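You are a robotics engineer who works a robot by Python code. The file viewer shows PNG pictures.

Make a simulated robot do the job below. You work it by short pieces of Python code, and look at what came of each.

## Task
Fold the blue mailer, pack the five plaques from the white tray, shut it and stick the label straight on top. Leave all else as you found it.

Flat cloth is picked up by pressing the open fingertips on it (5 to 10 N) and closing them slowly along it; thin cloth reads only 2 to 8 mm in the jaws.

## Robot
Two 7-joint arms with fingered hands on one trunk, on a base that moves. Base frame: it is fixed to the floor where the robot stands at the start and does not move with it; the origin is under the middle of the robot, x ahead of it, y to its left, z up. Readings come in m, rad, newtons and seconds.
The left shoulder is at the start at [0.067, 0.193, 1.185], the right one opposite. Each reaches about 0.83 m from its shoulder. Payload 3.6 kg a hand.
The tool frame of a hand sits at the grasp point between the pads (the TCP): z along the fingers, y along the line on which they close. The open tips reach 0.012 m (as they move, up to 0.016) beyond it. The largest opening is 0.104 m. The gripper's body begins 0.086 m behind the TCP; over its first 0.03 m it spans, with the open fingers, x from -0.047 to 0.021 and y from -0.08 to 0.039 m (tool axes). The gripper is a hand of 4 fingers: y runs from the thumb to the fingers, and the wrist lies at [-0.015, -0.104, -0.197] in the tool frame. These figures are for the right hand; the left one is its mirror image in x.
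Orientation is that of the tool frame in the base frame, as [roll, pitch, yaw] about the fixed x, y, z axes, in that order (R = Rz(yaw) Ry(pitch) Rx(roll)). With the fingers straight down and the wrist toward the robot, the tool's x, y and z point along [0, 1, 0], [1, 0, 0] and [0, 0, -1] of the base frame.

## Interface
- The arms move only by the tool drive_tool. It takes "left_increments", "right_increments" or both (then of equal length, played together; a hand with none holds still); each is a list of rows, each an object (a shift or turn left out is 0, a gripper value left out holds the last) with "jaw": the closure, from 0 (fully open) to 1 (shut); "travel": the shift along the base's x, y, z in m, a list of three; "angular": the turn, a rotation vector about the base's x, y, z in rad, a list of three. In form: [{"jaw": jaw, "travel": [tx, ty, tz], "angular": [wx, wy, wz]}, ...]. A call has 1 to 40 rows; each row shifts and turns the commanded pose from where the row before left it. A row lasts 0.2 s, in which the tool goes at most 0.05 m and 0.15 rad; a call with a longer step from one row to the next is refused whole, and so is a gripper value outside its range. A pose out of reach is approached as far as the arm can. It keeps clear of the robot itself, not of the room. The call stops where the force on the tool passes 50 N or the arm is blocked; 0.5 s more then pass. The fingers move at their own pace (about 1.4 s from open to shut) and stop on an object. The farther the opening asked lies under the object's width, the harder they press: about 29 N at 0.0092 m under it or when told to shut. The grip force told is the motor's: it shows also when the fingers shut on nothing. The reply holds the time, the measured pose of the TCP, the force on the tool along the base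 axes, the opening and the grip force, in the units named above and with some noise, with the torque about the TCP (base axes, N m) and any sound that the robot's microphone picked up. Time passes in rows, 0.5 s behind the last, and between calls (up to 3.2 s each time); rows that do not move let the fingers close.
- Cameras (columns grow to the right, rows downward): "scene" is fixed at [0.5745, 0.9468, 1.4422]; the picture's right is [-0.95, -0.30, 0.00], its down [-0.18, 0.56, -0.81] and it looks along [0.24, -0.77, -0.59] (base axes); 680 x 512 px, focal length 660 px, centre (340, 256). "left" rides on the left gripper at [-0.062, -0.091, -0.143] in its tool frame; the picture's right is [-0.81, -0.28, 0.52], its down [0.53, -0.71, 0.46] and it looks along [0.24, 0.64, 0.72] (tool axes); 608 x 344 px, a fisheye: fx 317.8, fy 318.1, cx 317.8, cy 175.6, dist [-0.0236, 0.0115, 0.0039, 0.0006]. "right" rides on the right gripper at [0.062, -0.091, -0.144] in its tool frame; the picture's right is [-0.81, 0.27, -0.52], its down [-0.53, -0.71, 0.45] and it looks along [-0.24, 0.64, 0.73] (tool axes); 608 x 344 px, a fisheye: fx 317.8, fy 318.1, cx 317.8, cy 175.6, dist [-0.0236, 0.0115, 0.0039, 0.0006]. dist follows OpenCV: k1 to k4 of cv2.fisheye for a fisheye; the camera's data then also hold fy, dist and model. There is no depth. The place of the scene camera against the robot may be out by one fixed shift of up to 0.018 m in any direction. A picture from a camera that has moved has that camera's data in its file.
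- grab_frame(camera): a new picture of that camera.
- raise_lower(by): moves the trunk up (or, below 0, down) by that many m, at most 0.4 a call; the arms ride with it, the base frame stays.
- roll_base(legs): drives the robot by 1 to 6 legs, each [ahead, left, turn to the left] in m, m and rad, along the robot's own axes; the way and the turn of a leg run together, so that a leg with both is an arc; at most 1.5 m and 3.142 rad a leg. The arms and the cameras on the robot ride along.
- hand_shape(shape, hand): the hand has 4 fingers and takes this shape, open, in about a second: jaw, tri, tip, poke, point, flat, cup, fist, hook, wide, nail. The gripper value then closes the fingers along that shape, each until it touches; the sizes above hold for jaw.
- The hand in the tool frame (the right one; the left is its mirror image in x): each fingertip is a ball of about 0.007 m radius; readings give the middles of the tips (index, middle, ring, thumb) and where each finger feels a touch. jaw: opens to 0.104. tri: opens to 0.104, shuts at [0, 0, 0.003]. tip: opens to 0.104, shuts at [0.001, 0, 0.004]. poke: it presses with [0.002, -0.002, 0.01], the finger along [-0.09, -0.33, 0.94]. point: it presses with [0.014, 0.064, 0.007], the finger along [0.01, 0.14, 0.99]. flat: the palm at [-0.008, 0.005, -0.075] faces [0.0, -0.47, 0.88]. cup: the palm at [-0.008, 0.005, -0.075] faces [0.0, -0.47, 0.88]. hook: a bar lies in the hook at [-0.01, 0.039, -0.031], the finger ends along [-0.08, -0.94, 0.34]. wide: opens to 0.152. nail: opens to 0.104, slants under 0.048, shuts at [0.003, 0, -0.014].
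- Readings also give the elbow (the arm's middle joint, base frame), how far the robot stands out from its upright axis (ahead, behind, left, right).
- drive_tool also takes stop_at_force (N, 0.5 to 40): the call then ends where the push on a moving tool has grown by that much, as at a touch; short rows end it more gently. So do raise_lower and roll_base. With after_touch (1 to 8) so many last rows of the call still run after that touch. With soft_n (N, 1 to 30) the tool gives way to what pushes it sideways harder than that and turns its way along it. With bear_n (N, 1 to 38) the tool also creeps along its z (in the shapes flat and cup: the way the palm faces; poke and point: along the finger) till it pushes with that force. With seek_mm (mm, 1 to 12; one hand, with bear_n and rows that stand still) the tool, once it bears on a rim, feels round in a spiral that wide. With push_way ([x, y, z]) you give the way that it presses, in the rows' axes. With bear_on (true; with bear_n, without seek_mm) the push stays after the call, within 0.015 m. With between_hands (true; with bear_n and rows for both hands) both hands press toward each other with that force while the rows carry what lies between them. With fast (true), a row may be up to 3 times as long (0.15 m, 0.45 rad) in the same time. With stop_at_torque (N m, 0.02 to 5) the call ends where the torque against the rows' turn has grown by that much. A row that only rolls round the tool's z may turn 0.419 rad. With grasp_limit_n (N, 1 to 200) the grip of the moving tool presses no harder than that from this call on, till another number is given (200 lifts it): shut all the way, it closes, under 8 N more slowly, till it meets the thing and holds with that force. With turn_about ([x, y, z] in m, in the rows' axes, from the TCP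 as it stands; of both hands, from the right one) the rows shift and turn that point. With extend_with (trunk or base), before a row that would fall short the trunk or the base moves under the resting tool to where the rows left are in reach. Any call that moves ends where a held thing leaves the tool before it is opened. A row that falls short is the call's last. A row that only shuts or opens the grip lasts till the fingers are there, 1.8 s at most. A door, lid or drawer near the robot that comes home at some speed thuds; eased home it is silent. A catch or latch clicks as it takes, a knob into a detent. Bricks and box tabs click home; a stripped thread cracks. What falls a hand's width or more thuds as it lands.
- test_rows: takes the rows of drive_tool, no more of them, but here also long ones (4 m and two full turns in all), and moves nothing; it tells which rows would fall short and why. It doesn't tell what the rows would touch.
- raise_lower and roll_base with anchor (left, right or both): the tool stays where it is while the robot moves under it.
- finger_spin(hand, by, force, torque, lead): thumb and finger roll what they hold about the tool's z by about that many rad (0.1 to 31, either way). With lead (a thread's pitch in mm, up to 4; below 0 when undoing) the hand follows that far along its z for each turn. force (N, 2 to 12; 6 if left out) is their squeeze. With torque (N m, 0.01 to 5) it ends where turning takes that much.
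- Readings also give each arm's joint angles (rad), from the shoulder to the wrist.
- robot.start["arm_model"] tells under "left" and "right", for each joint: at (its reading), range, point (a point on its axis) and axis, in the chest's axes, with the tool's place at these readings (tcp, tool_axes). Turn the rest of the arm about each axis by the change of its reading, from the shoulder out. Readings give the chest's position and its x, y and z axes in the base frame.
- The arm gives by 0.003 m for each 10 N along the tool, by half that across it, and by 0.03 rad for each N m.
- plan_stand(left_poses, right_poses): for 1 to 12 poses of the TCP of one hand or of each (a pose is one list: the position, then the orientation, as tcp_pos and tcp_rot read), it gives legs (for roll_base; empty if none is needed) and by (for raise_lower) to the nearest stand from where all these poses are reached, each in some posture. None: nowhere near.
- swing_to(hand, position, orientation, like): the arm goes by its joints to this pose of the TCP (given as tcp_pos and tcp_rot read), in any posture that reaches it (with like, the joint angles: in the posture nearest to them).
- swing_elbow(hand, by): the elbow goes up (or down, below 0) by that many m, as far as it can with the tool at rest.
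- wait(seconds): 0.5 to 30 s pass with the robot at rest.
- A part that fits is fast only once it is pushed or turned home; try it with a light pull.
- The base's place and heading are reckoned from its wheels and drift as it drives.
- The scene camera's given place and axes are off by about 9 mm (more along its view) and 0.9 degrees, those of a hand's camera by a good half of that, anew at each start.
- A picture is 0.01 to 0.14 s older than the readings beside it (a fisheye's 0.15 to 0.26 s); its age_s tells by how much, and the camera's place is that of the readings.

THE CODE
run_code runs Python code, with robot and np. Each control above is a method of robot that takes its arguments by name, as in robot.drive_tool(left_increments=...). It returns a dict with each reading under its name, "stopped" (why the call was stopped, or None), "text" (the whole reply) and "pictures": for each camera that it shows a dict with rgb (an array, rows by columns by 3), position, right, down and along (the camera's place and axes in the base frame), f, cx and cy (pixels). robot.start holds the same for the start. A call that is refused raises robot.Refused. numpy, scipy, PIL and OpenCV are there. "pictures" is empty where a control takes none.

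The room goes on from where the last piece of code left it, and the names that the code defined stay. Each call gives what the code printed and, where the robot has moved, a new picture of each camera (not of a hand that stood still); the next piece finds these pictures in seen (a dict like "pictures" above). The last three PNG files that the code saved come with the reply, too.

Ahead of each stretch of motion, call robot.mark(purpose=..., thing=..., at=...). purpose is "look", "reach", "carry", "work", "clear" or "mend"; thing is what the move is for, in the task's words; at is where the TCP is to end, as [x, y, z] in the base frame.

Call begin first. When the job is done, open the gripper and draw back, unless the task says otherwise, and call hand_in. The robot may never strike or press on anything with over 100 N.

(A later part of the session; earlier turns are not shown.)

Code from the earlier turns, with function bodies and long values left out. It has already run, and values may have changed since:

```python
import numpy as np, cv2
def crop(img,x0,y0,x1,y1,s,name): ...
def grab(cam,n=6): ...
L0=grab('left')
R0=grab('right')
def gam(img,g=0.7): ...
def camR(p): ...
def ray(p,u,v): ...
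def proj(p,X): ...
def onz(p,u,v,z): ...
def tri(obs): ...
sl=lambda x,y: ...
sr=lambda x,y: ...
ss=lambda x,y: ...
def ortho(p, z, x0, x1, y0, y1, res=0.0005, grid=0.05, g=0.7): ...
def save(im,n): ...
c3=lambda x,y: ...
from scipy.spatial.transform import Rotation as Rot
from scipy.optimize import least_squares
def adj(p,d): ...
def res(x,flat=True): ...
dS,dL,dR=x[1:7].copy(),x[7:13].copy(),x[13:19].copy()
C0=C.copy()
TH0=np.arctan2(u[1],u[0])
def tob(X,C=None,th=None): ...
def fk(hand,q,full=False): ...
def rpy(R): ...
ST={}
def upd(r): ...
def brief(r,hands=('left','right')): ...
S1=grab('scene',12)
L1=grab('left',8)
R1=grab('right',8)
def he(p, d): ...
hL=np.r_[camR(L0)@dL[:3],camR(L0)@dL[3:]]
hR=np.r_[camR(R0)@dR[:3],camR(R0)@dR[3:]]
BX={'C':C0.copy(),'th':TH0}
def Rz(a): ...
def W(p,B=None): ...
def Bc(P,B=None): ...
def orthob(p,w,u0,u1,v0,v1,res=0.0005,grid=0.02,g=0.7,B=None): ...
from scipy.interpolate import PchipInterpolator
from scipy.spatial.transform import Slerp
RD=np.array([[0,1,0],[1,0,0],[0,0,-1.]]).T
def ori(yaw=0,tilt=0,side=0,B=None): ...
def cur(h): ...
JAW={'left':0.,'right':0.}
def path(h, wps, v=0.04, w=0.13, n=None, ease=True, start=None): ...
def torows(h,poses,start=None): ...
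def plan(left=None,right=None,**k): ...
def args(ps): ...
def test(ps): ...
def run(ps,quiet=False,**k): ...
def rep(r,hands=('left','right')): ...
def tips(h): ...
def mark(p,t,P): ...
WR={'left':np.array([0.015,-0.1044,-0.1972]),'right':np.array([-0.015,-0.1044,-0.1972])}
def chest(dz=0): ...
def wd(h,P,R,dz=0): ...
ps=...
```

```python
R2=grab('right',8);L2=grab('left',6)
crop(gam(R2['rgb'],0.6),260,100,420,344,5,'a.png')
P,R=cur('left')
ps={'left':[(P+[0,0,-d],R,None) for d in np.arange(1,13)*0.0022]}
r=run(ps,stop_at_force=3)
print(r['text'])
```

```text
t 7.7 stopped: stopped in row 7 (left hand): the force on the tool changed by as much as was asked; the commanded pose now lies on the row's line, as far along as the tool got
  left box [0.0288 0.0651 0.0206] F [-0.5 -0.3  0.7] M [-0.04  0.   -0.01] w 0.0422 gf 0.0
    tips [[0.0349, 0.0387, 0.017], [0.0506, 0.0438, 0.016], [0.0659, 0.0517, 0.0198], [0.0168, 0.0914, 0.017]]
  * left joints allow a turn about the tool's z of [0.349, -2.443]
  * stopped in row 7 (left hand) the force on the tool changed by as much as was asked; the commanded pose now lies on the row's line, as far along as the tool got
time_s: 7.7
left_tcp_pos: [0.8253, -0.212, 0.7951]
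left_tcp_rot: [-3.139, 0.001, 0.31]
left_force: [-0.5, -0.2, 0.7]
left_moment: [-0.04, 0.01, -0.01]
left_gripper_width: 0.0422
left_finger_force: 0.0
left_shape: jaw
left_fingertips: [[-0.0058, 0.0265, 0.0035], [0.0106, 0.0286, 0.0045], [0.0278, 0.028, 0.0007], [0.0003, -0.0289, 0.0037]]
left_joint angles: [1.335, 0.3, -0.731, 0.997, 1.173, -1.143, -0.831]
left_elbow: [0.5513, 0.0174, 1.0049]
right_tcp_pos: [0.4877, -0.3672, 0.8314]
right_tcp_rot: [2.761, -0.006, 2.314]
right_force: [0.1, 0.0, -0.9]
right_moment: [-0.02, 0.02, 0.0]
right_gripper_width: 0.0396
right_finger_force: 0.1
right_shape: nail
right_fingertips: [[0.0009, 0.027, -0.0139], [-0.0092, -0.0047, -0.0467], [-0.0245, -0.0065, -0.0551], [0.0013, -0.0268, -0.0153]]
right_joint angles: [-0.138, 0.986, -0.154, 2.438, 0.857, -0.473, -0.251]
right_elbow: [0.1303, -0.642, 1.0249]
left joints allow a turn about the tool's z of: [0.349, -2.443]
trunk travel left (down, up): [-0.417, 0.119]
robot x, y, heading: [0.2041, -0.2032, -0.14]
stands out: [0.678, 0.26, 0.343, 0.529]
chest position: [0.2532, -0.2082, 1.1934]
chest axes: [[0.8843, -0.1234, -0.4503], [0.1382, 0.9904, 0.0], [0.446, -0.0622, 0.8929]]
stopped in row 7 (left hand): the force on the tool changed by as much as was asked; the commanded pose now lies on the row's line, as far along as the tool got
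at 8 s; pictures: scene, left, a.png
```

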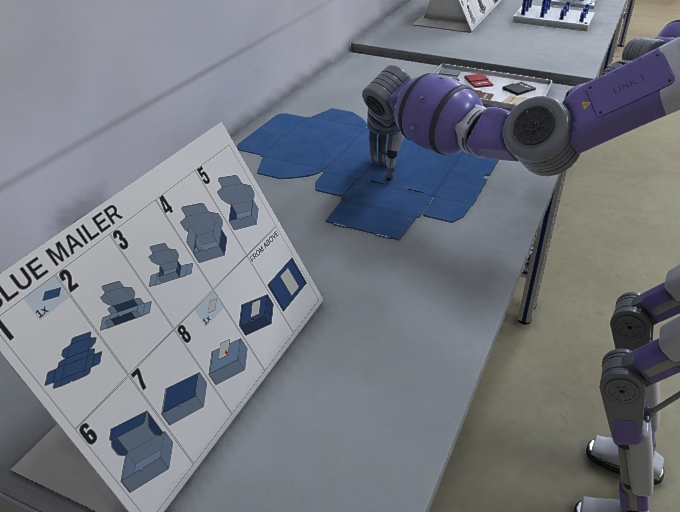

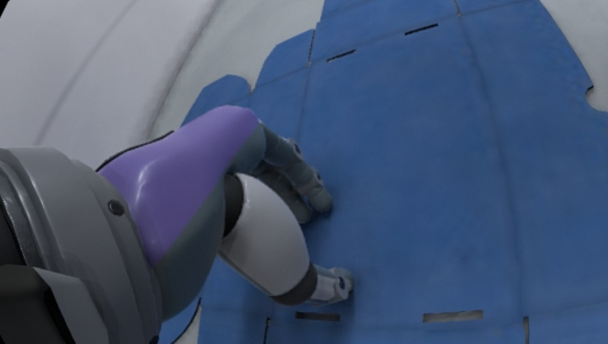

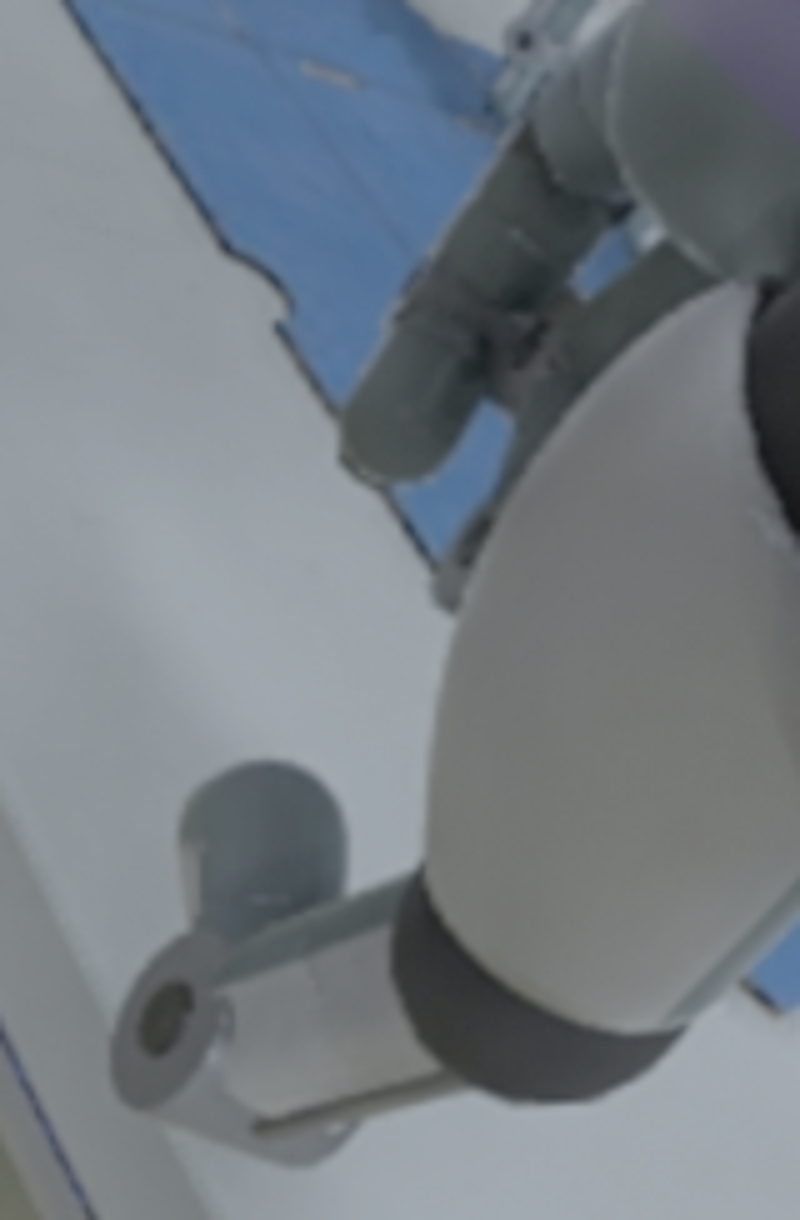

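```python
mark('work','blue mailer',W([-0.122,0.065,0.016]))
r=upd(robot.drive_tool(left_increments=[{}]*4,bear_n=6,bear_on=True)); rep(r,['left'])
```

```text
t 8.7 stopped: None
  left box [0.0291 0.065  0.0205] F [-0.8  0.9  5.6] M [ 0.06  0.07 -0.03] w 0.0425 gf 0.0
    tips [[0.035, 0.0385, 0.017], [0.0508, 0.0435, 0.016], [0.0661, 0.0514, 0.0198], [0.0171, 0.0913, 0.0168]]
  * left_mean force [-0.15, 0.54, 5.11]
  * left_still pressing with 6
  * left_touch [[-0.0098, 0.0292, 0.0112], [0.0068, 0.0266, 0.0118], None, [-0.0036, -0.0327, 0.0122]]
  * right_mean force [-0.09, 0.19, 0.1]
  * left joints allow a turn about the tool's z of [0.349, -2.443]
at 9 s; pictures: scene
```

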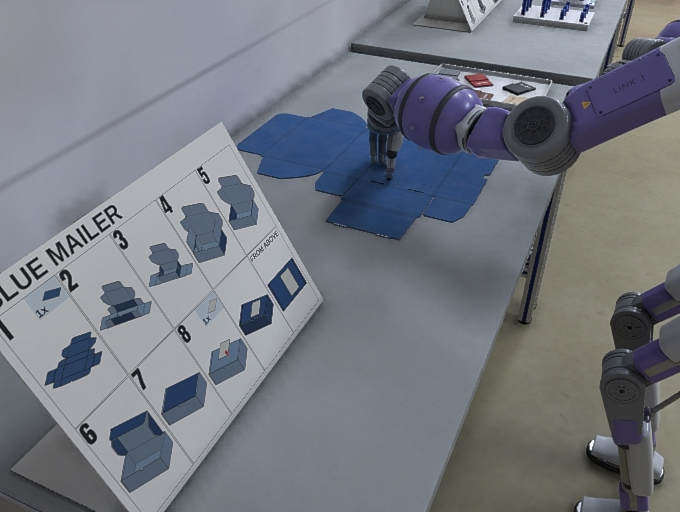

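```python
ZT=0.7817
L3=grab('left',6); S3=grab('scene',6); tipsL3=np.array(ST['left_fingertips']); poseL3=cur('left')
P,R=cur('left'); du=Rz(BX['th'])@np.array([-0.150,0,0])
ps=plan(left=[(P+du,R,None)],v=0.017)
r=run(ps,bear_n=6,bear_on=True)
```

```text
t 11.2 stopped: None
  left box [-0.1182  0.0651  0.0129] F [2.6 0.  5.8] M [ 0.13  0.06 -0.06] w 0.0437 gf 0.0
    tips [[-0.1114, 0.0374, 0.0083], [-0.0966, 0.044, 0.0096], [-0.0812, 0.0515, 0.0122], [-0.1302, 0.0914, 0.0093]]
  * left_still pressing with 6
  * left_touch [None, None, None, [-0.0044, -0.033, 0.0126]]
  * left joints allow a turn about the tool's z of [2.967, -2.618]
at 11 s; pictures: scene, left
```

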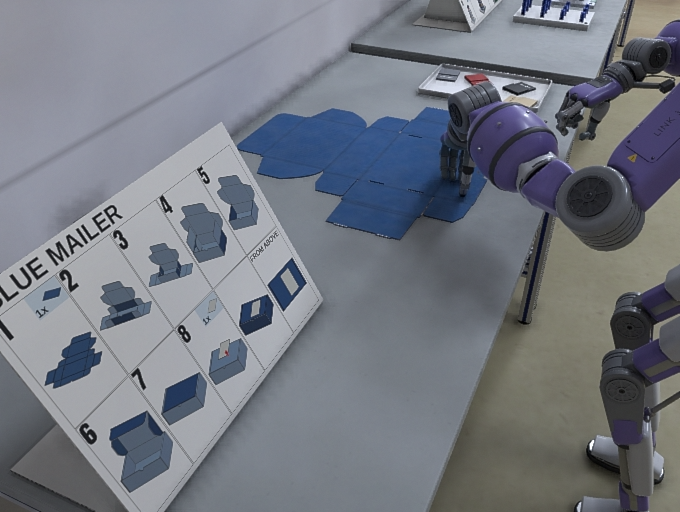

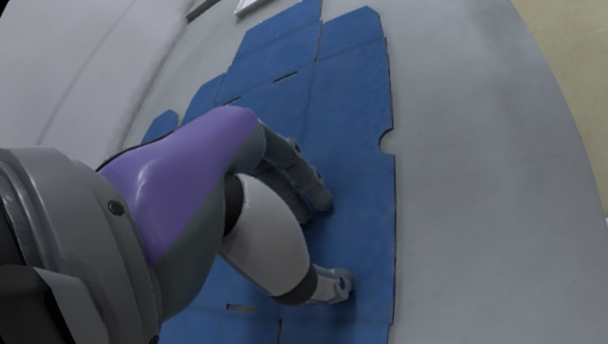

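```python
S4=grab('scene',8);L4=grab('left',8)
Sc1=adj(S1,dS)
def onplane(p,u,v,P0,n):
    o,d=ray(p,u,v); return o+d*((np.array(P0)-o)@n)/(d@n)
vdir=Rz(BX['th'])@[0,1,0]
for nm,(a,b),vv in[('Lknee',(622,385),0.1),('Rknee',(630,322),-0.1),('Lkneefront',(601,385),0.1),('Lthigh',(680,330),0.1),('Rthigh',(680,268),-0.1)]:
    print(nm,Bc(onplane(Sc1,a,b,W([0,vv,0]),vdir)))
print('toe',Bc(onz(Sc1,587,452,0.03)),Bc(onz(Sc1,577,503,0.03)))
print('robot',Bc([*ST['robot x, y, heading'][:2],0]))
d=np.abs(S4['rgb'].astype(int)-S1['rgb'].astype(int)).sum(-1)
crop(np.clip(d*2,0,255).astype(np.uint8),220,40,560,260,3,'a.png')
crop(gam(L4['rgb'],0.6),270,140,400,330,6,'b.png')
```

```text
Lknee [-0.5041  0.1    -0.355 ]
Rknee [-0.4998 -0.1    -0.3476]
Lkneefront [-0.4668  0.1    -0.3717]
Lthigh [-0.5648  0.1    -0.1815]
Rthigh [-0.5566 -0.1    -0.1776]
toe [-0.4982 -0.051  -0.7517] [-0.4974  0.1107 -0.7517]
robot [-0.5882 -0.0073 -0.7817]
at 11 s; pictures: a.png, b.png
```

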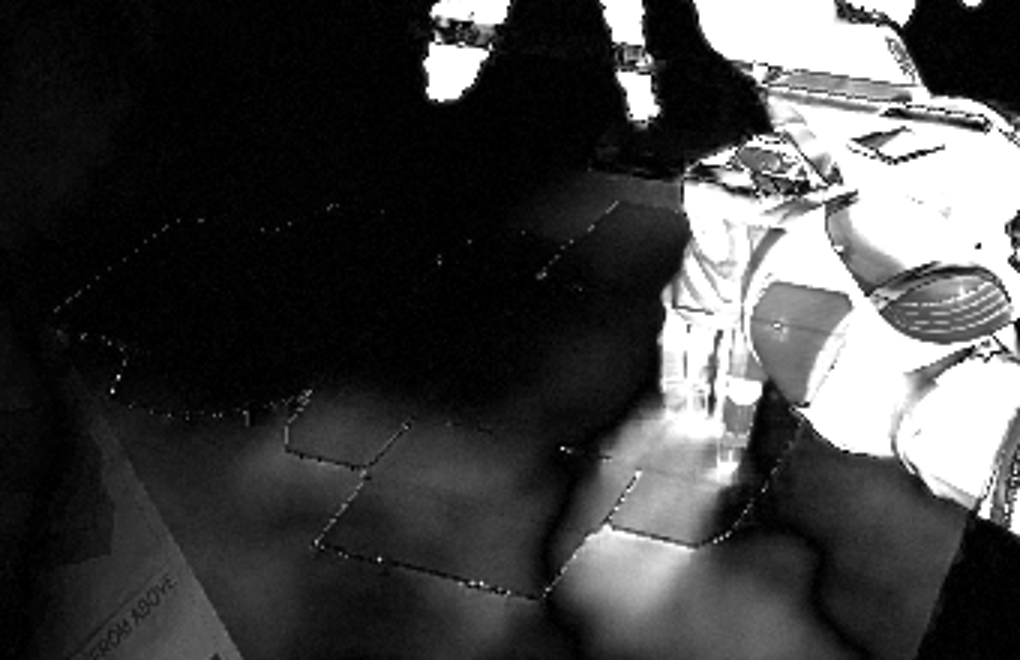

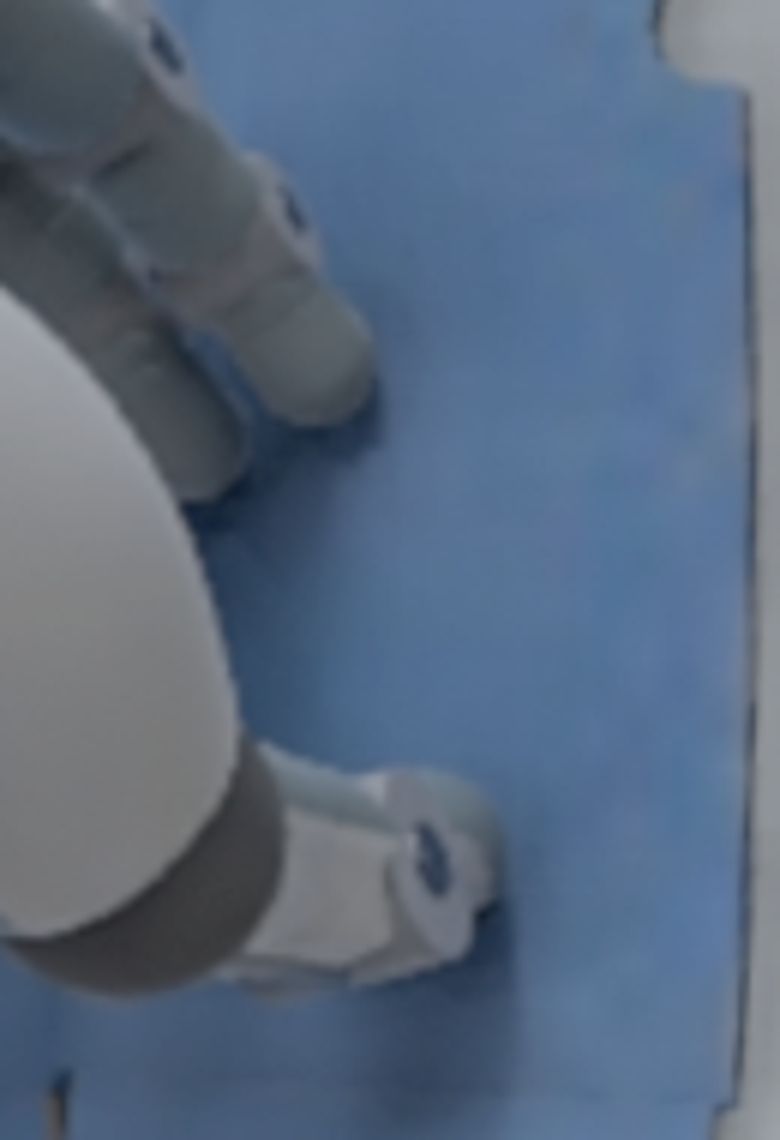

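```python
TB=0.0016
def outline(s=1.0):
    h=[(-0.157,0.012),(-0.157,0.1175),(-0.1545,0.1185),(-0.1515,0.166),(-0.1395,0.1905),(-0.0835,0.1905),None,
       (-0.0785,0.2005),(-0.075,0.2005),(-0.075,0.2075),(-0.0715,0.283),(-0.058,0.283),None,(-0.024,0.283),(0.024,0.283),None,(0.058,0.283),(0.0715,0.283),(0.075,0.2075),(0.075,0.2005),None,
       (0.0835,0.1905),(0.1395,0.1905),(0.1515,0.166),(0.1545,0.125),None,(0.224,0.180),(0.278,0.180),(0.302,0.111),None,(0.312,0.106),(0.362,0.106),None,(0.382,0.086),(0.382,0.0)]
    segs=[]
    for a,b in zip(h[:-1],h[1:]):
        if a is None or b is None: continue
        a=np.array(a)*s;b=np.array(b)*s; d=b-a;L=np.linalg.norm(d)
        if L<0.012: continue
        n=np.array([-d[1],d[0]])/L
        segs.append((a,b,n)); m=np.array([1,-1]); segs.append((a*m,b*m,n*m))
    return segs
def blue(p):
    im=p['rgb'].astype(np.float32); return (im[...,2]-im[...,0])/(im.sum(-1)/3+10)
def samp(img,uv): 
    return cv2.remap(img,uv[...,0].astype(np.float32),uv[...,1].astype(np.float32),cv2.INTER_LINEAR)
def edgeobs(p,B,s=1.0,rng=0.009,segs=None):
    bl=blue(p); g=p['rgb'].astype(np.float32)[...,0]; out=[]; H_,W_=bl.shape
    for a,b,n in (segs or outline(1.0)):
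        L=np.linalg.norm(b-a)
        for t in np.linspace(0.15,0.85,max(2,int(L/0.012))):
            q=a+(b-a)*t; ds=np.linspace(-rng,rng,61)
            X=W(np.c_[q*s+ds[:,None]*n,np.full(61,TB)],B); uv=proj(p,X)
            if (X[30]-p['position'])@p['along']<0.03 or uv.min()<2 or uv[:,0].max()>W_-3 or uv[:,1].max()>H_-3: continue
            pr=samp(bl,uv[None])[0]; pg=samp(g,uv[None])[0]
            if pr[:6].min()<0.55 or pr[-6:].max()>0.25 or pg[-6:].min()<1.7*pg[:6].mean(): continue
            mid=(pg[:6].mean()+pg[-6:].mean())/2; k=np.where((pg[:-1]<mid)&(pg[1:]>=mid))[0]
            if len(k)!=1: continue
            k=k[0]; f=(mid-pg[k])/(pg[k+1]-pg[k]); out.append((q,n,uv[k]*(1-f)+uv[k+1]*f))
    return out
def edgeres(p,B,eo,s=1.0):
    if not eo: return np.zeros(0)
    q=np.array([e[0] for e in eo])*s;n=np.array([e[1] for e in eo]);uv=np.array([e[2] for e in eo])
    cam=Bc(p['position'],B); w=np.where(((cam[:2]-q)*n).sum(1)>0,0,TB)
    X=np.c_[q,w]; t=np.c_[-n[:,1],n[:,0],0*w]
    a=proj(p,W(X,B)); d=proj(p,W(X+t*0.002,B))-a; d/=np.linalg.norm(d,axis=1)[:,None]
    return (uv-a)[:,0]*d[:,1]-(uv-a)[:,1]*d[:,0]
views=[('L',L0,0),('R',R0,0),('L',L1,1),('R',R1,1),('L',L2,1),('R',R2,1),('L',L4,1),('S',S1,0)]
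def unpack(x):
    B1={'C':x[0:2],'th':x[2]};B0={'C':x[0:2]+x[3:5],'th':x[2]+x[5]}
    return B0,B1,x[6],x[7:13],x[13:19],x[19:25]
def camv(k,p,x):
    B0,B1,s,a,b,c=unpack(x); return he(p,a) if k=='L' else he(p,b) if k=='R' else adj(p,c)
xc=np.r_[BX['C'],BX['th'],0,-0.003,0,1.0,hL*0.5,hR*0.5,dS*0.7]
for it,rng in enumerate([0.016,0.012,0.008,0.007]):
    B0,B1,s,*_=unpack(xc)
    EO=[edgeobs(camv(k,p,xc),[B0,B1][st_],s,rng*(1.5 if k=='S' else 1)) for k,p,st_ in views]
    def f(x):
        B0,B1,s,a,b,c=unpack(x)
        r=[x[3:5]/0.004,[x[5]/0.006],a[:3]/0.003,a[3:]/0.006,b[:3]/0.003,b[3:]/0.006,c[:3]/0.01,c[3:]/0.01]
        for (k,p,st_),eo in zip(views,EO): r.append(edgeres(camv(k,p,x),[B0,B1][st_],eo,s)/1.0)
        return np.concatenate(r)
    so=least_squares(f,xc,loss='soft_l1'); xc=so.x
    print([len(e) for e in EO],so.cost)
B0,B1,SC,hL,hR,dS=unpack(xc); print(B1,xc[3:6],SC,hL,hR,dS)
for (k,p,st_),eo in zip(views,EO):
    e=edgeres(camv(k,p,xc),[B0,B1][st_],eo,SC); print(k,len(e),e.std().round(2) if len(e) else '')
```

```text
[35, 55, 32, 57, 16, 36, 22, 125] 39.8507204052972
[54, 55, 58, 58, 30, 49, 50, 129] 39.27085836193359
[55, 43, 61, 60, 30, 42, 52, 131] 39.19598014973799
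[55, 37, 61, 60, 31, 39, 52, 132] 33.258030809473915
{'C': array([ 0.7818, -0.2777]), 'th': np.float64(-0.1333432538958433)} [ 0.0008 -0.0003 -0.0038] 0.9991234569537615 [-0.0047 -0.003  -0.0135  0.0042 -0.0004  0.    ] [ 0.0062  0.0064  0.0027 -0.0073 -0.0029 -0.0066] [-0.0023 -0.0003 -0.0074 -0.0022 -0.0018 -0.0093]
L 55 0.27
R 37 0.5
L 61 0.35
R 60 0.24
L 31 0.39
R 39 0.45
L 52 0.42
S 132 0.15
at 11 s; pictures: none, as the robot has not moved
```

```python
BX.update(C=np.array(B1['C']),th=float(B1['th']))
def cc(p,k): return he(p,hL) if k=='left' else he(p,hR) if k=='right' else adj(p,dS)
def view(p,x0,y0,x1,y1,s,lines=(),balls=(),g=0.65):
    im=cv2.resize(gam(p['rgb'],g)[y0:y1,x0:x1],None,fx=s,fy=s,interpolation=cv2.INTER_CUBIC).copy()
    T=lambda uv:((uv-[x0,y0]+.5)*s-.5)
    for ln in lines:
        col=(255,255,0)
        if isinstance(ln,tuple): ln,col=ln
        ln=np.asarray(ln); pts=np.concatenate([np.linspace(a,b,8) for a,b in zip(ln[:-1],ln[1:])])
        if ((pts-p['position'])@p['along']).min()<0.005: continue
        cv2.polylines(im,[np.round(T(proj(p,pts))*8).astype(np.int32)],False,col,1,cv2.LINE_AA,3)
    for X in balls:
        uv=T(proj(p,X)); rr=0.007*p['f']/np.linalg.norm(X-p['position'])*s
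        cv2.circle(im,(int(uv[0]),int(uv[1])),int(rr),(255,0,0),1,cv2.LINE_AA)
    return im
a=view(cc(L4,'left'),270,140,400,330,5,balls=W(tips('left')))
b=view(cc(R2,'right'),270,140,400,330,5,balls=W(tips('right')))
save(np.hstack([a,b]),'a.png')
a=view(L4,270,140,400,330,5,balls=W(tips('left')))
b=view(R2,270,140,400,330,5,balls=W(tips('right')))
save(np.hstack([a,b]),'b.png')
```

```text
at 11 s; pictures: a.png, b.png
```

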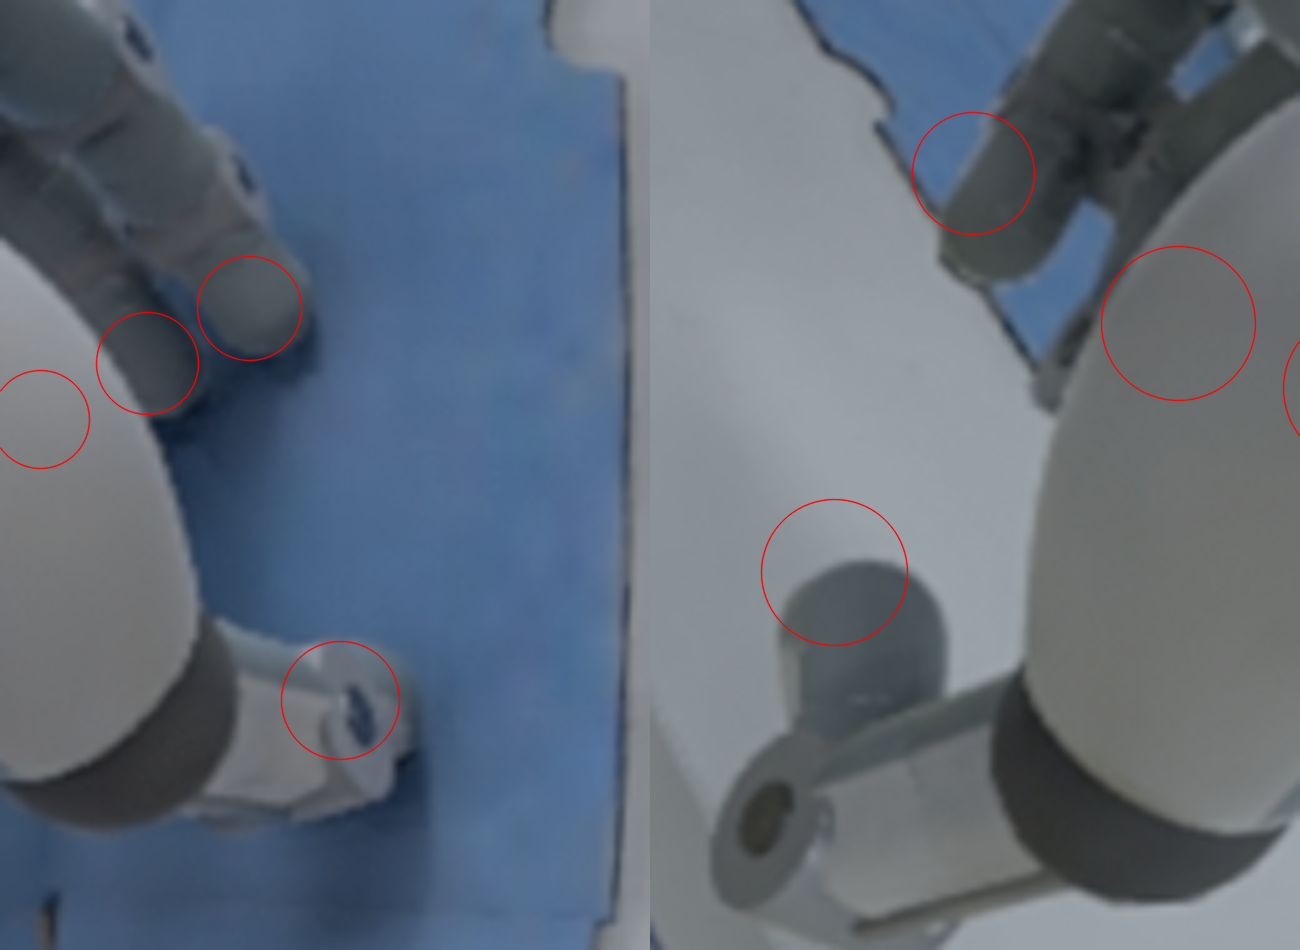

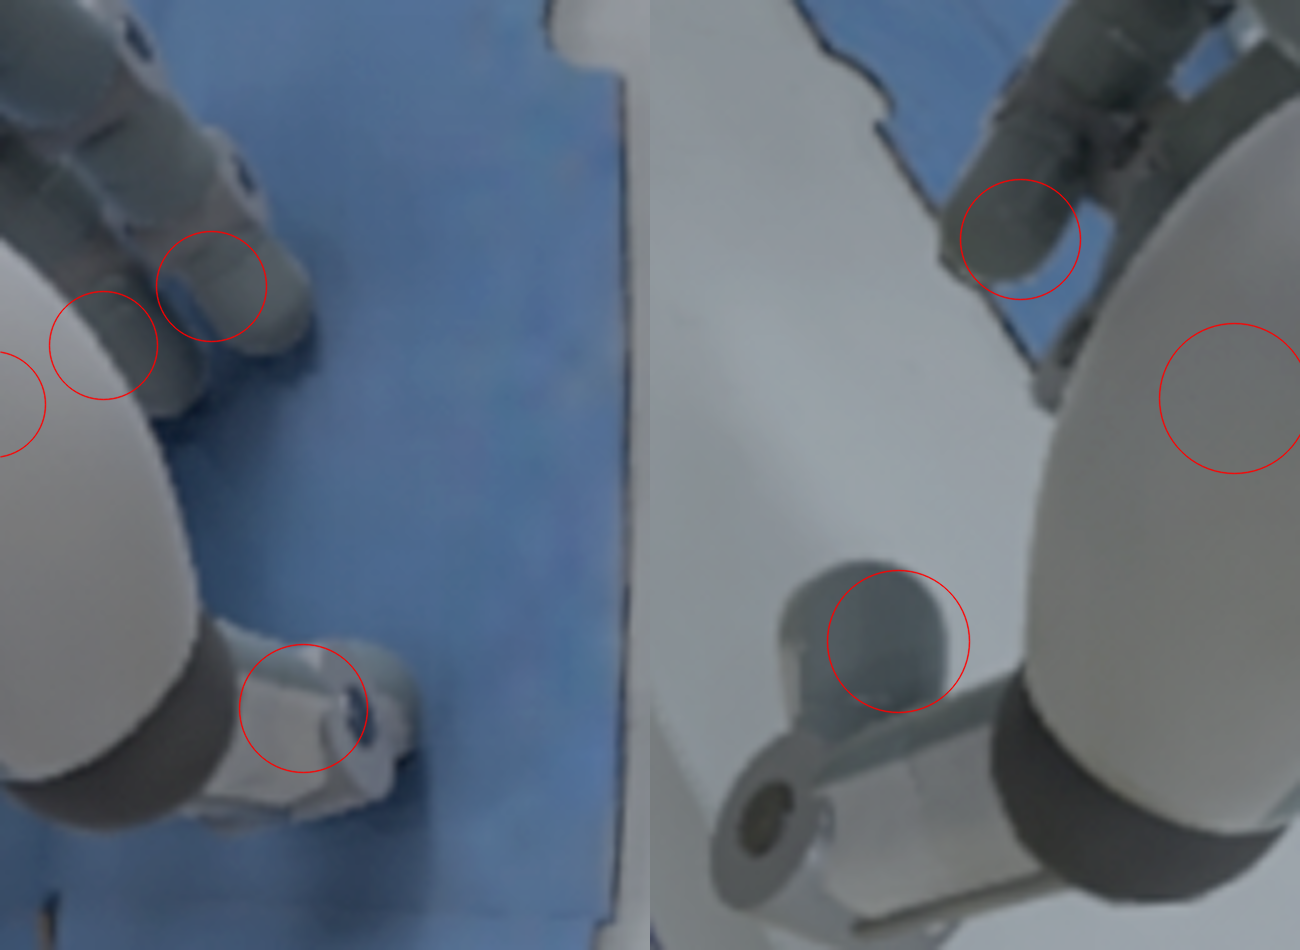

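```python
def tipW(h,rd,i):
    R=Rot.from_euler('xyz',rd[h+'_tcp_rot']).as_matrix(); return np.array(rd[h+'_tcp_pos'])+R@np.array(rd[h+'_fingertips'][i])
c5=lambda x,y:np.array([270+x/5-.5,140+y/5-.5])
st=robot.start
TO=[('R',R2,tipW('right',ST,0),c5(347,222)),('R',R2,tipW('right',ST,3),c5(213,638)),
    ('L',L4,tipW('left',ST,0),c5(258,300)),('L',L4,tipW('left',ST,1),c5(155,365)),('L',L4,tipW('left',ST,3),c5(355,697)),
    ('R',R0,tipW('right',st,0),np.array([150+818/4.5-.5,700/4.5-.5])),('R',R0,tipW('right',st,1),np.array([150+908/4.5-.5,767/4.5-.5])),
    ('L',L0,tipW('left',st,0),np.array([150+958/6-.5,20+885/6-.5])),('L',L0,tipW('left',st,1),np.array([150+848/6-.5,20+960/6-.5]))]
nv=len(views)
def f2(x):
    B0,B1,s,a,b,c=unpack(x); pv=x[25:].reshape(nv,6)
    r=[x[3:5]/0.004,[x[5]/0.006],a[:3]/[0.004,0.004,0.007],a[3:]/0.006,b[:3]/[0.004,0.004,0.007],b[3:]/0.006,c[:3]/0.01,c[3:]/0.01,(pv[:,:3]/0.0006).ravel(),(pv[:,3:]/0.002).ravel()]
    for i,((k,p,st_),eo) in enumerate(zip(views,EO)): r.append(edgeres(adj(camv(k,p,x),pv[i]),[B0,B1][st_],eo,s)/1.0)
    for k,p,X,uv in TO: r.append((proj(camv(k,p,x),X)-uv)/1.5)
    return np.concatenate(r)
so=least_squares(f2,np.r_[xc[:25],np.zeros(6*nv)],loss='soft_l1',f_scale=2); x2=so.x
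B0,B1,SC,hL,hR,dS=unpack(x2); print(so.cost,B1,x2[3:6],SC,hL,hR,dS); print(x2[25:].reshape(nv,6))
print(np.array([proj(camv(k,p,x2),X)-uv for k,p,X,uv in TO]).round(1).tolist())
BX.update(C=np.array(B1['C']),th=float(B1['th']))
print(tips('left'),tips('right'))
```

```text
37.426722715701615 {'C': array([ 0.7829, -0.2751]), 'th': np.float64(-0.13122945747832582)} [ 0.0009  0.0002 -0.0011] 0.9946802306588488 [-0.0043 -0.0032 -0.0121  0.0005 -0.004  -0.0005] [ 0.0029  0.0009  0.0039 -0.0091 -0.0023 -0.0079] [-0.0057 -0.0034 -0.0101 -0.0021 -0.0015 -0.0046]
[[ 0.     -0.0002  0.0001 -0.0008 -0.0008 -0.0002]
 [-0.      0.0002 -0.      0.0014  0.      0.001 ]
 [ 0.0004  0.0002 -0.0006  0.0007 -0.001   0.0009]
 [-0.0008 -0.0003 -0.0001 -0.0015  0.0012 -0.0003]
 [-0.0006  0.0004  0.0005  0.0004  0.0018 -0.0001]
 [ 0.0004 -0.0004 -0.     -0.001   0.0004 -0.003 ]
 [ 0.0005  0.0002 -0.      0.0011 -0.0016  0.0006]
 [-0.     -0.     -0.     -0.0001 -0.0001 -0.0002]]
[[1.0, -0.5], [1.0, -1.7], [-1.1, 1.0], [-1.0, -0.9], [-2.3, 0.8], [-1.7, -0.6], [-2.8, -0.9], [2.7, -1.4], [4.6, -0.7]]
[[-0.1065  0.0403  0.0083]
 [-0.0917  0.0469  0.0096]
 [-0.0762  0.0545  0.0122]
 [-0.1252  0.0944  0.0093]] [[-0.2678 -0.1128  0.0726]
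 [-0.2866 -0.1513  0.0913]
 [-0.2779 -0.1648  0.0983]
 [-0.3005 -0.1512  0.054 ]]
at 11 s; pictures: none, as the robot has not moved
```

```python
def totool(h,X):
    P,R=cur(h); return (X-P)@R
P,R=cur('right'); p=cc(R2,'right')
for nm,uv,xx in[('thumbIP',c5(117,817),0.008),('thumb tip',c5(213,638),0.0013),('index DIP',c5(372,80),0.009),('index tip',c5(347,222),0.001),('index nail corner',c5(292,258),0.005)]:
    print(nm,totool('right',onplane(p,*uv,P+R[:,0]*xx,R[:,0])))
P,R=cur('left'); p=cc(L4,'left')
for nm,uv,xx in[('thumbIP',c5(358,715),-0.007),('thumb tip',c5(355,697),0.0003),('index DIP',c5(243,178),-0.012),('index tip',c5(258,300),-0.0058),('index PIP',c5(137,35),-0.013)]:
    print(nm,totool('left',onplane(p,*uv,P+R[:,0]*xx,R[:,0])))
crop(gam(S4['rgb'],0.6),540,60,640,160,9,'a.png')
```

```text
thumbIP [ 0.008  -0.0506 -0.0232]
thumb tip [ 0.0013 -0.0276 -0.0148]
index DIP [ 0.009   0.0356 -0.0254]
index tip [ 0.001   0.0271 -0.013 ]
index nail corner [ 0.005   0.02   -0.0107]
thumbIP [-0.007  -0.0376 -0.0117]
thumb tip [ 0.0003 -0.0275  0.0075]
index DIP [-0.012   0.0448  0.001 ]
index tip [-0.0058  0.03    0.0068]
index PIP [-0.013   0.056  -0.0217]
at 11 s; pictures: a.png
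```

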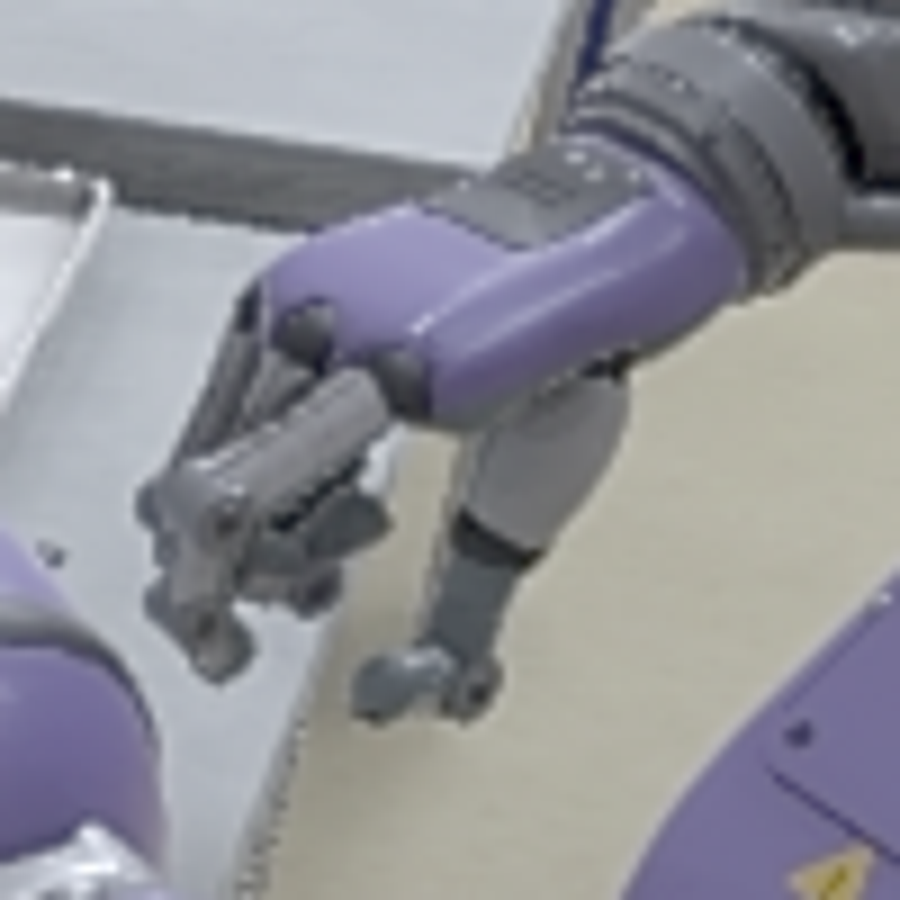

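```python
STEP=0.125
TH_TIP=np.array([0.0013,-0.0268,-0.0153])
def tcp_for(tipB,R,off): return W(tipB)-R@off
Rr=ori(35,6)
Pr=tcp_for([-0.176-STEP,-0.080,0.030],Rr,TH_TIP)
mark('mend','blue mailer',W([0.028,0.065,0.013]))
ps=plan(left=[(W([-0.112,0.067,0.022]),ori(-65),None),(W([0.028-STEP,0.066,0.026]),ori(-65),None)],right=[(Pr,Rr,None)])
print([round(wd('right',p[0],p[1]),3) for p in ps['right']])
t=test(ps)
if 'every row' in t:
    run(ps)
    r=upd(robot.roll_base(legs=[[STEP,0.004,0.008]])); rep(r); print(ST['robot x, y, heading'])
```

```text
[np.float64(0.255), np.float64(0.247), np.float64(0.248), np.float64(0.253)]
{'left': 4, 'right': 4} every row is in reach
left fingertips at the last pose, as now bent (base frame): [[0.696, -0.225, 0.801], [0.712, -0.22, 0.802], [0.727, -0.215, 0.805], [0.685, -0.169, 0.802]]
right fingertips at the last pose, as now bent (base frame): [[0.522, -0.291, 0.816], [0.496, -0.316, 0.845], [0.5, -0.332, 0.853], [0.474, -0.316, 0.811]]
t 12.4 stopped: None
  left box [-0.0994  0.0656  0.0226] F [ 0.1 -0.3 -0.1] M [ 0.   -0.01 -0.01] w 0.0421 gf 0.0
    tips [[-0.0926, 0.0379, 0.0181], [-0.0779, 0.0451, 0.0186], [-0.0624, 0.052, 0.0219], [-0.1114, 0.0919, 0.0189]]
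  right box [-0.2787 -0.065   0.0164] F [ 0.  -0.1  0.1] M [-0.01 -0.03 -0.02] w 0.0394 gf 0.1
    tips [[-0.2583, -0.0498, 0.033], [-0.2813, -0.0778, 0.0624], [-0.2748, -0.0919, 0.0707], [-0.3026, -0.08, 0.0289]]
  * left joints allow a turn about the tool's z of [2.793, -2.443]
  * right joints allow a turn about the tool's z of [0.349, -5.061]
t 14.1 stopped: None
  left box [0.0301 0.0743 0.0226] F [ 0.   0.4 -0.4] M [-0.02  0.03  0.  ] w 0.042 gf 0.0
    tips [[0.0371, 0.0466, 0.0182], [0.0518, 0.0539, 0.0186], [0.0672, 0.061, 0.0219], [0.0178, 0.1004, 0.0188]]
  right box [-0.1485 -0.0586  0.0166] F [-0.1  0.2  0.2] M [ 0.01 -0.02 -0.02] w 0.0394 gf 0.1
    tips [[-0.1283, -0.0431, 0.0332], [-0.1509, -0.0715, 0.0626], [-0.1442, -0.0854, 0.0709], [-0.1723, -0.0739, 0.0291]]
[0.331, -0.213, -0.127]
at 14 s; pictures: scene, right, left
```

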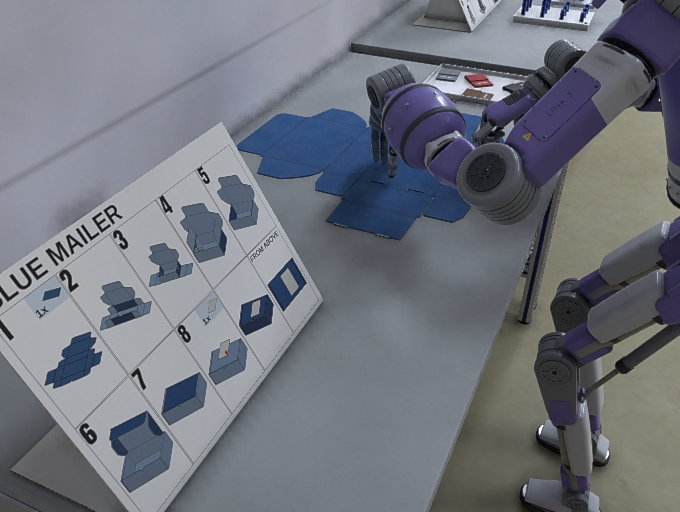

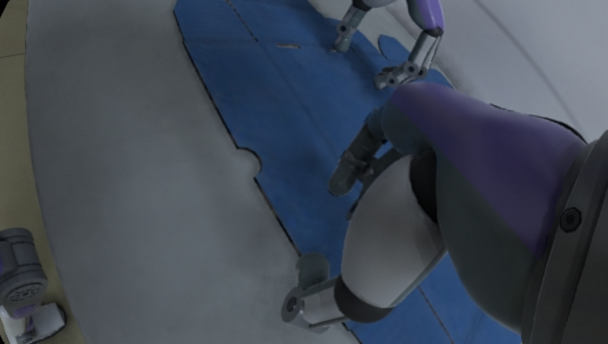

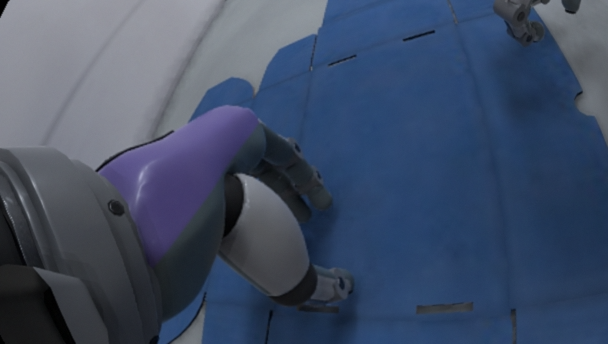

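```python
def fitbox(vs,segs=None,B=None):
    B=dict(B or BX)
    for rng in(0.012,0.007):
        eos=[edgeobs(p,B,SC,rng,segs) for p in vs]
        f=lambda x:np.concatenate([edgeres(p,{'C':x[:2],'th':x[2]},eo,SC) for p,eo in zip(vs,eos)])
        so=least_squares(f,np.r_[B['C'],B['th']],loss='soft_l1'); B={'C':so.x[:2].copy(),'th':float(so.x[2])}
    print([len(e) for e in eos],f(so.x).std().round(2),'shift',Bc([*B['C'],ZT])[:2],np.degrees(B['th']-BX['th']).round(2))
    return B
L5=grab('left',6);R5=grab('right',6);S5=grab('scene',6)
fitbox([cc(L5,'left')]);fitbox([cc(R5,'right')]);Bs=fitbox([cc(S5,'scene')])
Bn=fitbox([cc(L5,'left'),cc(R5,'right')])
DRIFT=[]
def shift_scene(Bs,Bn):
    # express the scene camera in the drifted base frame
    R=Rz(Bn['th']-Bs['th']); t=np.r_[Bn['C'],0]-R@np.r_[Bs['C'],0]; DRIFT.append((R,t))
def cc(p,k):
    if k=='left': return he(p,hL)
    if k=='right': return he(p,hR)
    q=adj(p,dS)
    for R,t in DRIFT:
        q['position']=R@q['position']+t
        for a in('right','down','along'): q[a]=R@q[a]
    return q
shift_scene(Bs,Bn); BX.update(Bn)
# fold model (degrees)
ANG=dict(front=0,back=0,lid=0,tuck=0,eFL=0,eFR=0,eBL=0,eBR=0,dL=0,dR=0,oL=0,oR=0,sL=0,sR=0,iL=0,iR=0)
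def hinge(p,ax,deg):
    R=Rot.from_rotvec(np.array(ax,float)*np.radians(deg)).as_matrix(); T=np.eye(4);T[:3,:3]=R;p=np.array([p[0],p[1],TB/2]);T[:3,3]=p-R@p; return T
def frames(A):
    s=SC;F={'base':np.eye(4)}
    F['front']=hinge((-0.0775*s,0),(0,1,0),A['front']);F['back']=hinge((0.0775*s,0),(0,-1,0),A['back'])
    F['lid']=F['back']@hinge((0.158*s,0),(0,-1,0),A['lid']);F['tuck']=F['lid']@hinge((0.3095*s,0),(0,-1,0),A['tuck'])
    for k,m in(('L',1),('R',-1)):
        F['eF'+k]=F['front']@hinge((0,m*0.1175*s),(m,0,0),A['eF'+k]);F['eB'+k]=F['back']@hinge((0,m*0.1175*s),(m,0,0),A['eB'+k])
        F['d'+k]=F['lid']@hinge((0,m*0.111*s),(m,0,0),A['d'+k])
        F['o'+k]=hinge((0,m*0.120*s),(m,0,0),A['o'+k]);F['s'+k]=F['o'+k]@hinge((0,m*0.2005*s),(m,0,0),A['s'+k]);F['i'+k]=F['s'+k]@hinge((0,m*0.2075*s),(m,0,0),A['i'+k])
    return F
POLY={'base':[(-.0775,-.12),(-.0775,.12),(.0775,.12),(.0775,-.12)],
'front':[(-.0775,-.1175),(-.157,-.1175),(-.157,-.011),(-.149,-.008),(-.146,0),(-.149,.008),(-.157,.011),(-.157,.1175),(-.0775,.1175)],
'back':[(.0775,-.1175),(.158,-.1175),(.158,.1175),(.0775,.1175)],'lid':[(.158,-.111),(.3095,-.111),(.3095,.111),(.158,.111)],
'tuck':[(.3095,-.106),(.362,-.106),(.376,-.1),(.382,-.086),(.382,.086),(.376,.1),(.362,.106),(.3095,.106)]}
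for k,m in(('L',1),('R',-1)):
    e=[(.0805,.1175),(.081,.184),(.0835,.1905),(.1395,.1905),(.1515,.166),(.1545,.1175)]
    POLY['eB'+k]=[(a,m*b) for a,b in e];POLY['eF'+k]=[(-a,m*b) for a,b in e]
    POLY['d'+k]=[(a,m*b) for a,b in[(.1595,.111),(.165,.13),(.176,.146),(.195,.163),(.224,.18),(.278,.18),(.302,.111)]]
    POLY['o'+k]=[(a,m*b) for a,b in[(-.0785,.12),(-.0785,.2005),(.0785,.2005),(.0785,.12)]]
    POLY['s'+k]=[(a,m*b) for a,b in[(-.075,.2005),(-.075,.2075),(.075,.2075),(.075,.2005)]]
    POLY['i'+k]=[(a,m*b) for a,b in[(-.075,.2075),(-.0715,.283),(.0715,.283),(.075,.2075)]]
def onp(F,name,u,v,h=0.0):  # flat-blank point (u,v), h above the panel's mid-plane -> box frame
    return (F[name]@np.array([u*SC,v*SC,TB/2+h,1]))[:3]
def wire(A=None,B=None,only=None):
    F=frames(A or ANG); return [W(np.array([onp(F,k,a,b) for a,b in pl+pl[:1]]),B) for k,pl in POLY.items() if only is None or k in only]
save(view(cc(R5,'right'),150,0,500,344,3,wire(),W(tips('right'))),'a.png')
print(tips('left'),tips('right'))
```

```text
[29] 0.19 shift [ 0.0004 -0.0026] 0.29
[29] 0.33 shift [-0.0006 -0.0028] 0.38
[79] 0.17 shift [0.0007 0.0007] -0.08
[30, 29] 0.41 shift [-0.0004 -0.0033] 0.5
[[0.0379 0.0495 0.0182]
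 [0.0526 0.0567 0.0186]
 [0.0682 0.0637 0.0219]
 [0.0191 0.1035 0.0188]] [[-0.1283 -0.0387  0.0332]
 [-0.1512 -0.0669  0.0626]
 [-0.1446 -0.0809  0.0709]
 [-0.1725 -0.0691  0.0291]]
at 14 s; pictures: a.png
```

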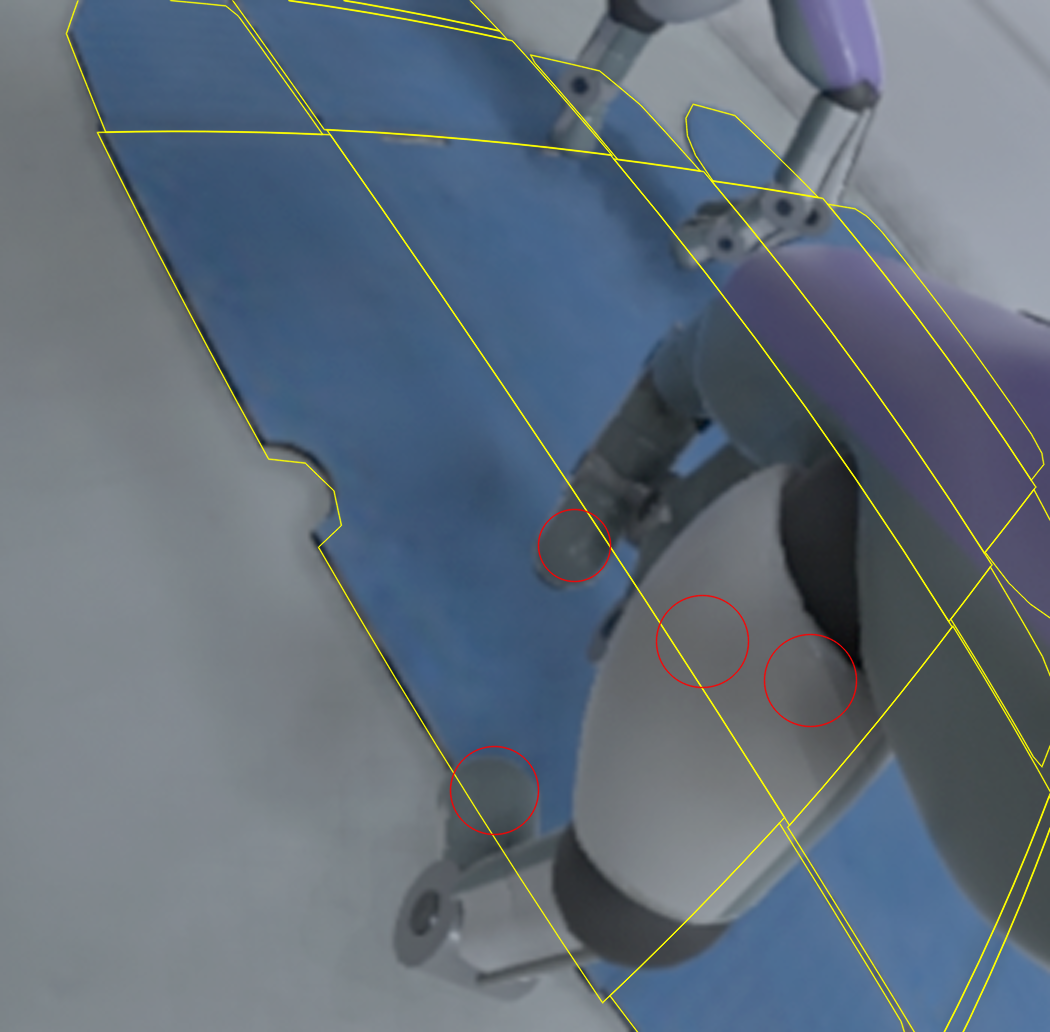

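```python
Rr=ori(35,6)
Pr=tcp_for([-0.168,-0.076,0.0125],Rr,TH_TIP)
mark('reach','front wall of the blue mailer',Pr)
ps=plan(left=[(W([0.030,0.073,0.0140]),ori(-65),None)],right=[(Pr,Rr,None)],v=0.01)
run(ps)
r=upd(robot.drive_tool(left_increments=[{}]*3,bear_n=8,bear_on=True)); rep(r,['left'])
r=upd(robot.drive_tool(right_increments=[{'travel':[0,0,-0.0008]}]*3+[{}]*2,bear_n=2,push_way=[0,0,-1])); rep(r)
```

```text
t 15.0 stopped: None
  left box [0.0297 0.0733 0.0132] F [-0.1  0.2 -0.3] M [-0.01 -0.01  0.  ] w 0.042 gf 0.0
    tips [[0.0365, 0.0455, 0.0088], [0.0512, 0.0527, 0.0092], [0.0667, 0.0597, 0.0125], [0.0177, 0.0995, 0.0094]]
  right box [-0.143  -0.0607  0.0008] F [-0.1 -0.4  0.4] M [ 0.   -0.02 -0.01] w 0.0394 gf 0.0
    tips [[-0.1227, -0.0454, 0.0174], [-0.1456, -0.0736, 0.0468], [-0.139, -0.0876, 0.055], [-0.1669, -0.0758, 0.0133]]
  * left joints allow a turn about the tool's z of [2.793, -2.443]
  * right joints allow a turn about the tool's z of [0.349, -5.061]
t 15.7 stopped: None
  left box [0.0287 0.0733 0.0121] F [-0.8  0.3 10. ] M [ 0.19  0.13 -0.04] w 0.0434 gf 0.1
    tips [[0.0355, 0.0456, 0.0077], [0.0502, 0.0528, 0.0082], [0.0657, 0.0598, 0.0114], [0.0167, 0.0996, 0.0083]]
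  * left_mean force [-0.52, 0.46, 5.46]
  * left_still pressing with 8
  * left_touch [[-0.0098, 0.0291, 0.0125], [0.0082, 0.0263, 0.0114], None, [-0.004, -0.0332, 0.0124]]
  * right_mean force [-0.19, 0.15, -0.21]
  * left joints allow a turn about the tool's z of [2.793, -2.618]
t 17.2 stopped: None
  left box [0.0286 0.0735 0.0126] F [-1.5  0.3  8.3] M [-0.02  0.09 -0.04] w 0.0401 gf 0.0
    tips [[0.0353, 0.0458, 0.0082], [0.0501, 0.0529, 0.0086], [0.0656, 0.0598, 0.0117], [0.0167, 0.0999, 0.0089]]
  right box [-0.1425 -0.0607 -0.0071] F [ 0.2 -0.2  0.6] M [-0.03  0.01 -0.01] w 0.0394 gf 0.1
    tips [[-0.1222, -0.0453, 0.0094], [-0.145, -0.0734, 0.0389], [-0.1385, -0.0874, 0.0472], [-0.1664, -0.0757, 0.0055]]
  * left_mean force [-1.27, 0.43, 7.72]
  * left_still pressing with 8
  * left_touch [[-0.0093, 0.0297, 0.0114], [0.0078, 0.0265, 0.0116], None, [-0.0039, -0.0332, 0.0119]]
  * right_mean force [-0.04, -0.32, 0.19]
  * right_touch [None, None, None, [-0.001, -0.0302, -0.0068]]
  * right joints allow a turn about the tool's z of [0.349, -5.061]
at 17 s; pictures: scene, right, left
```

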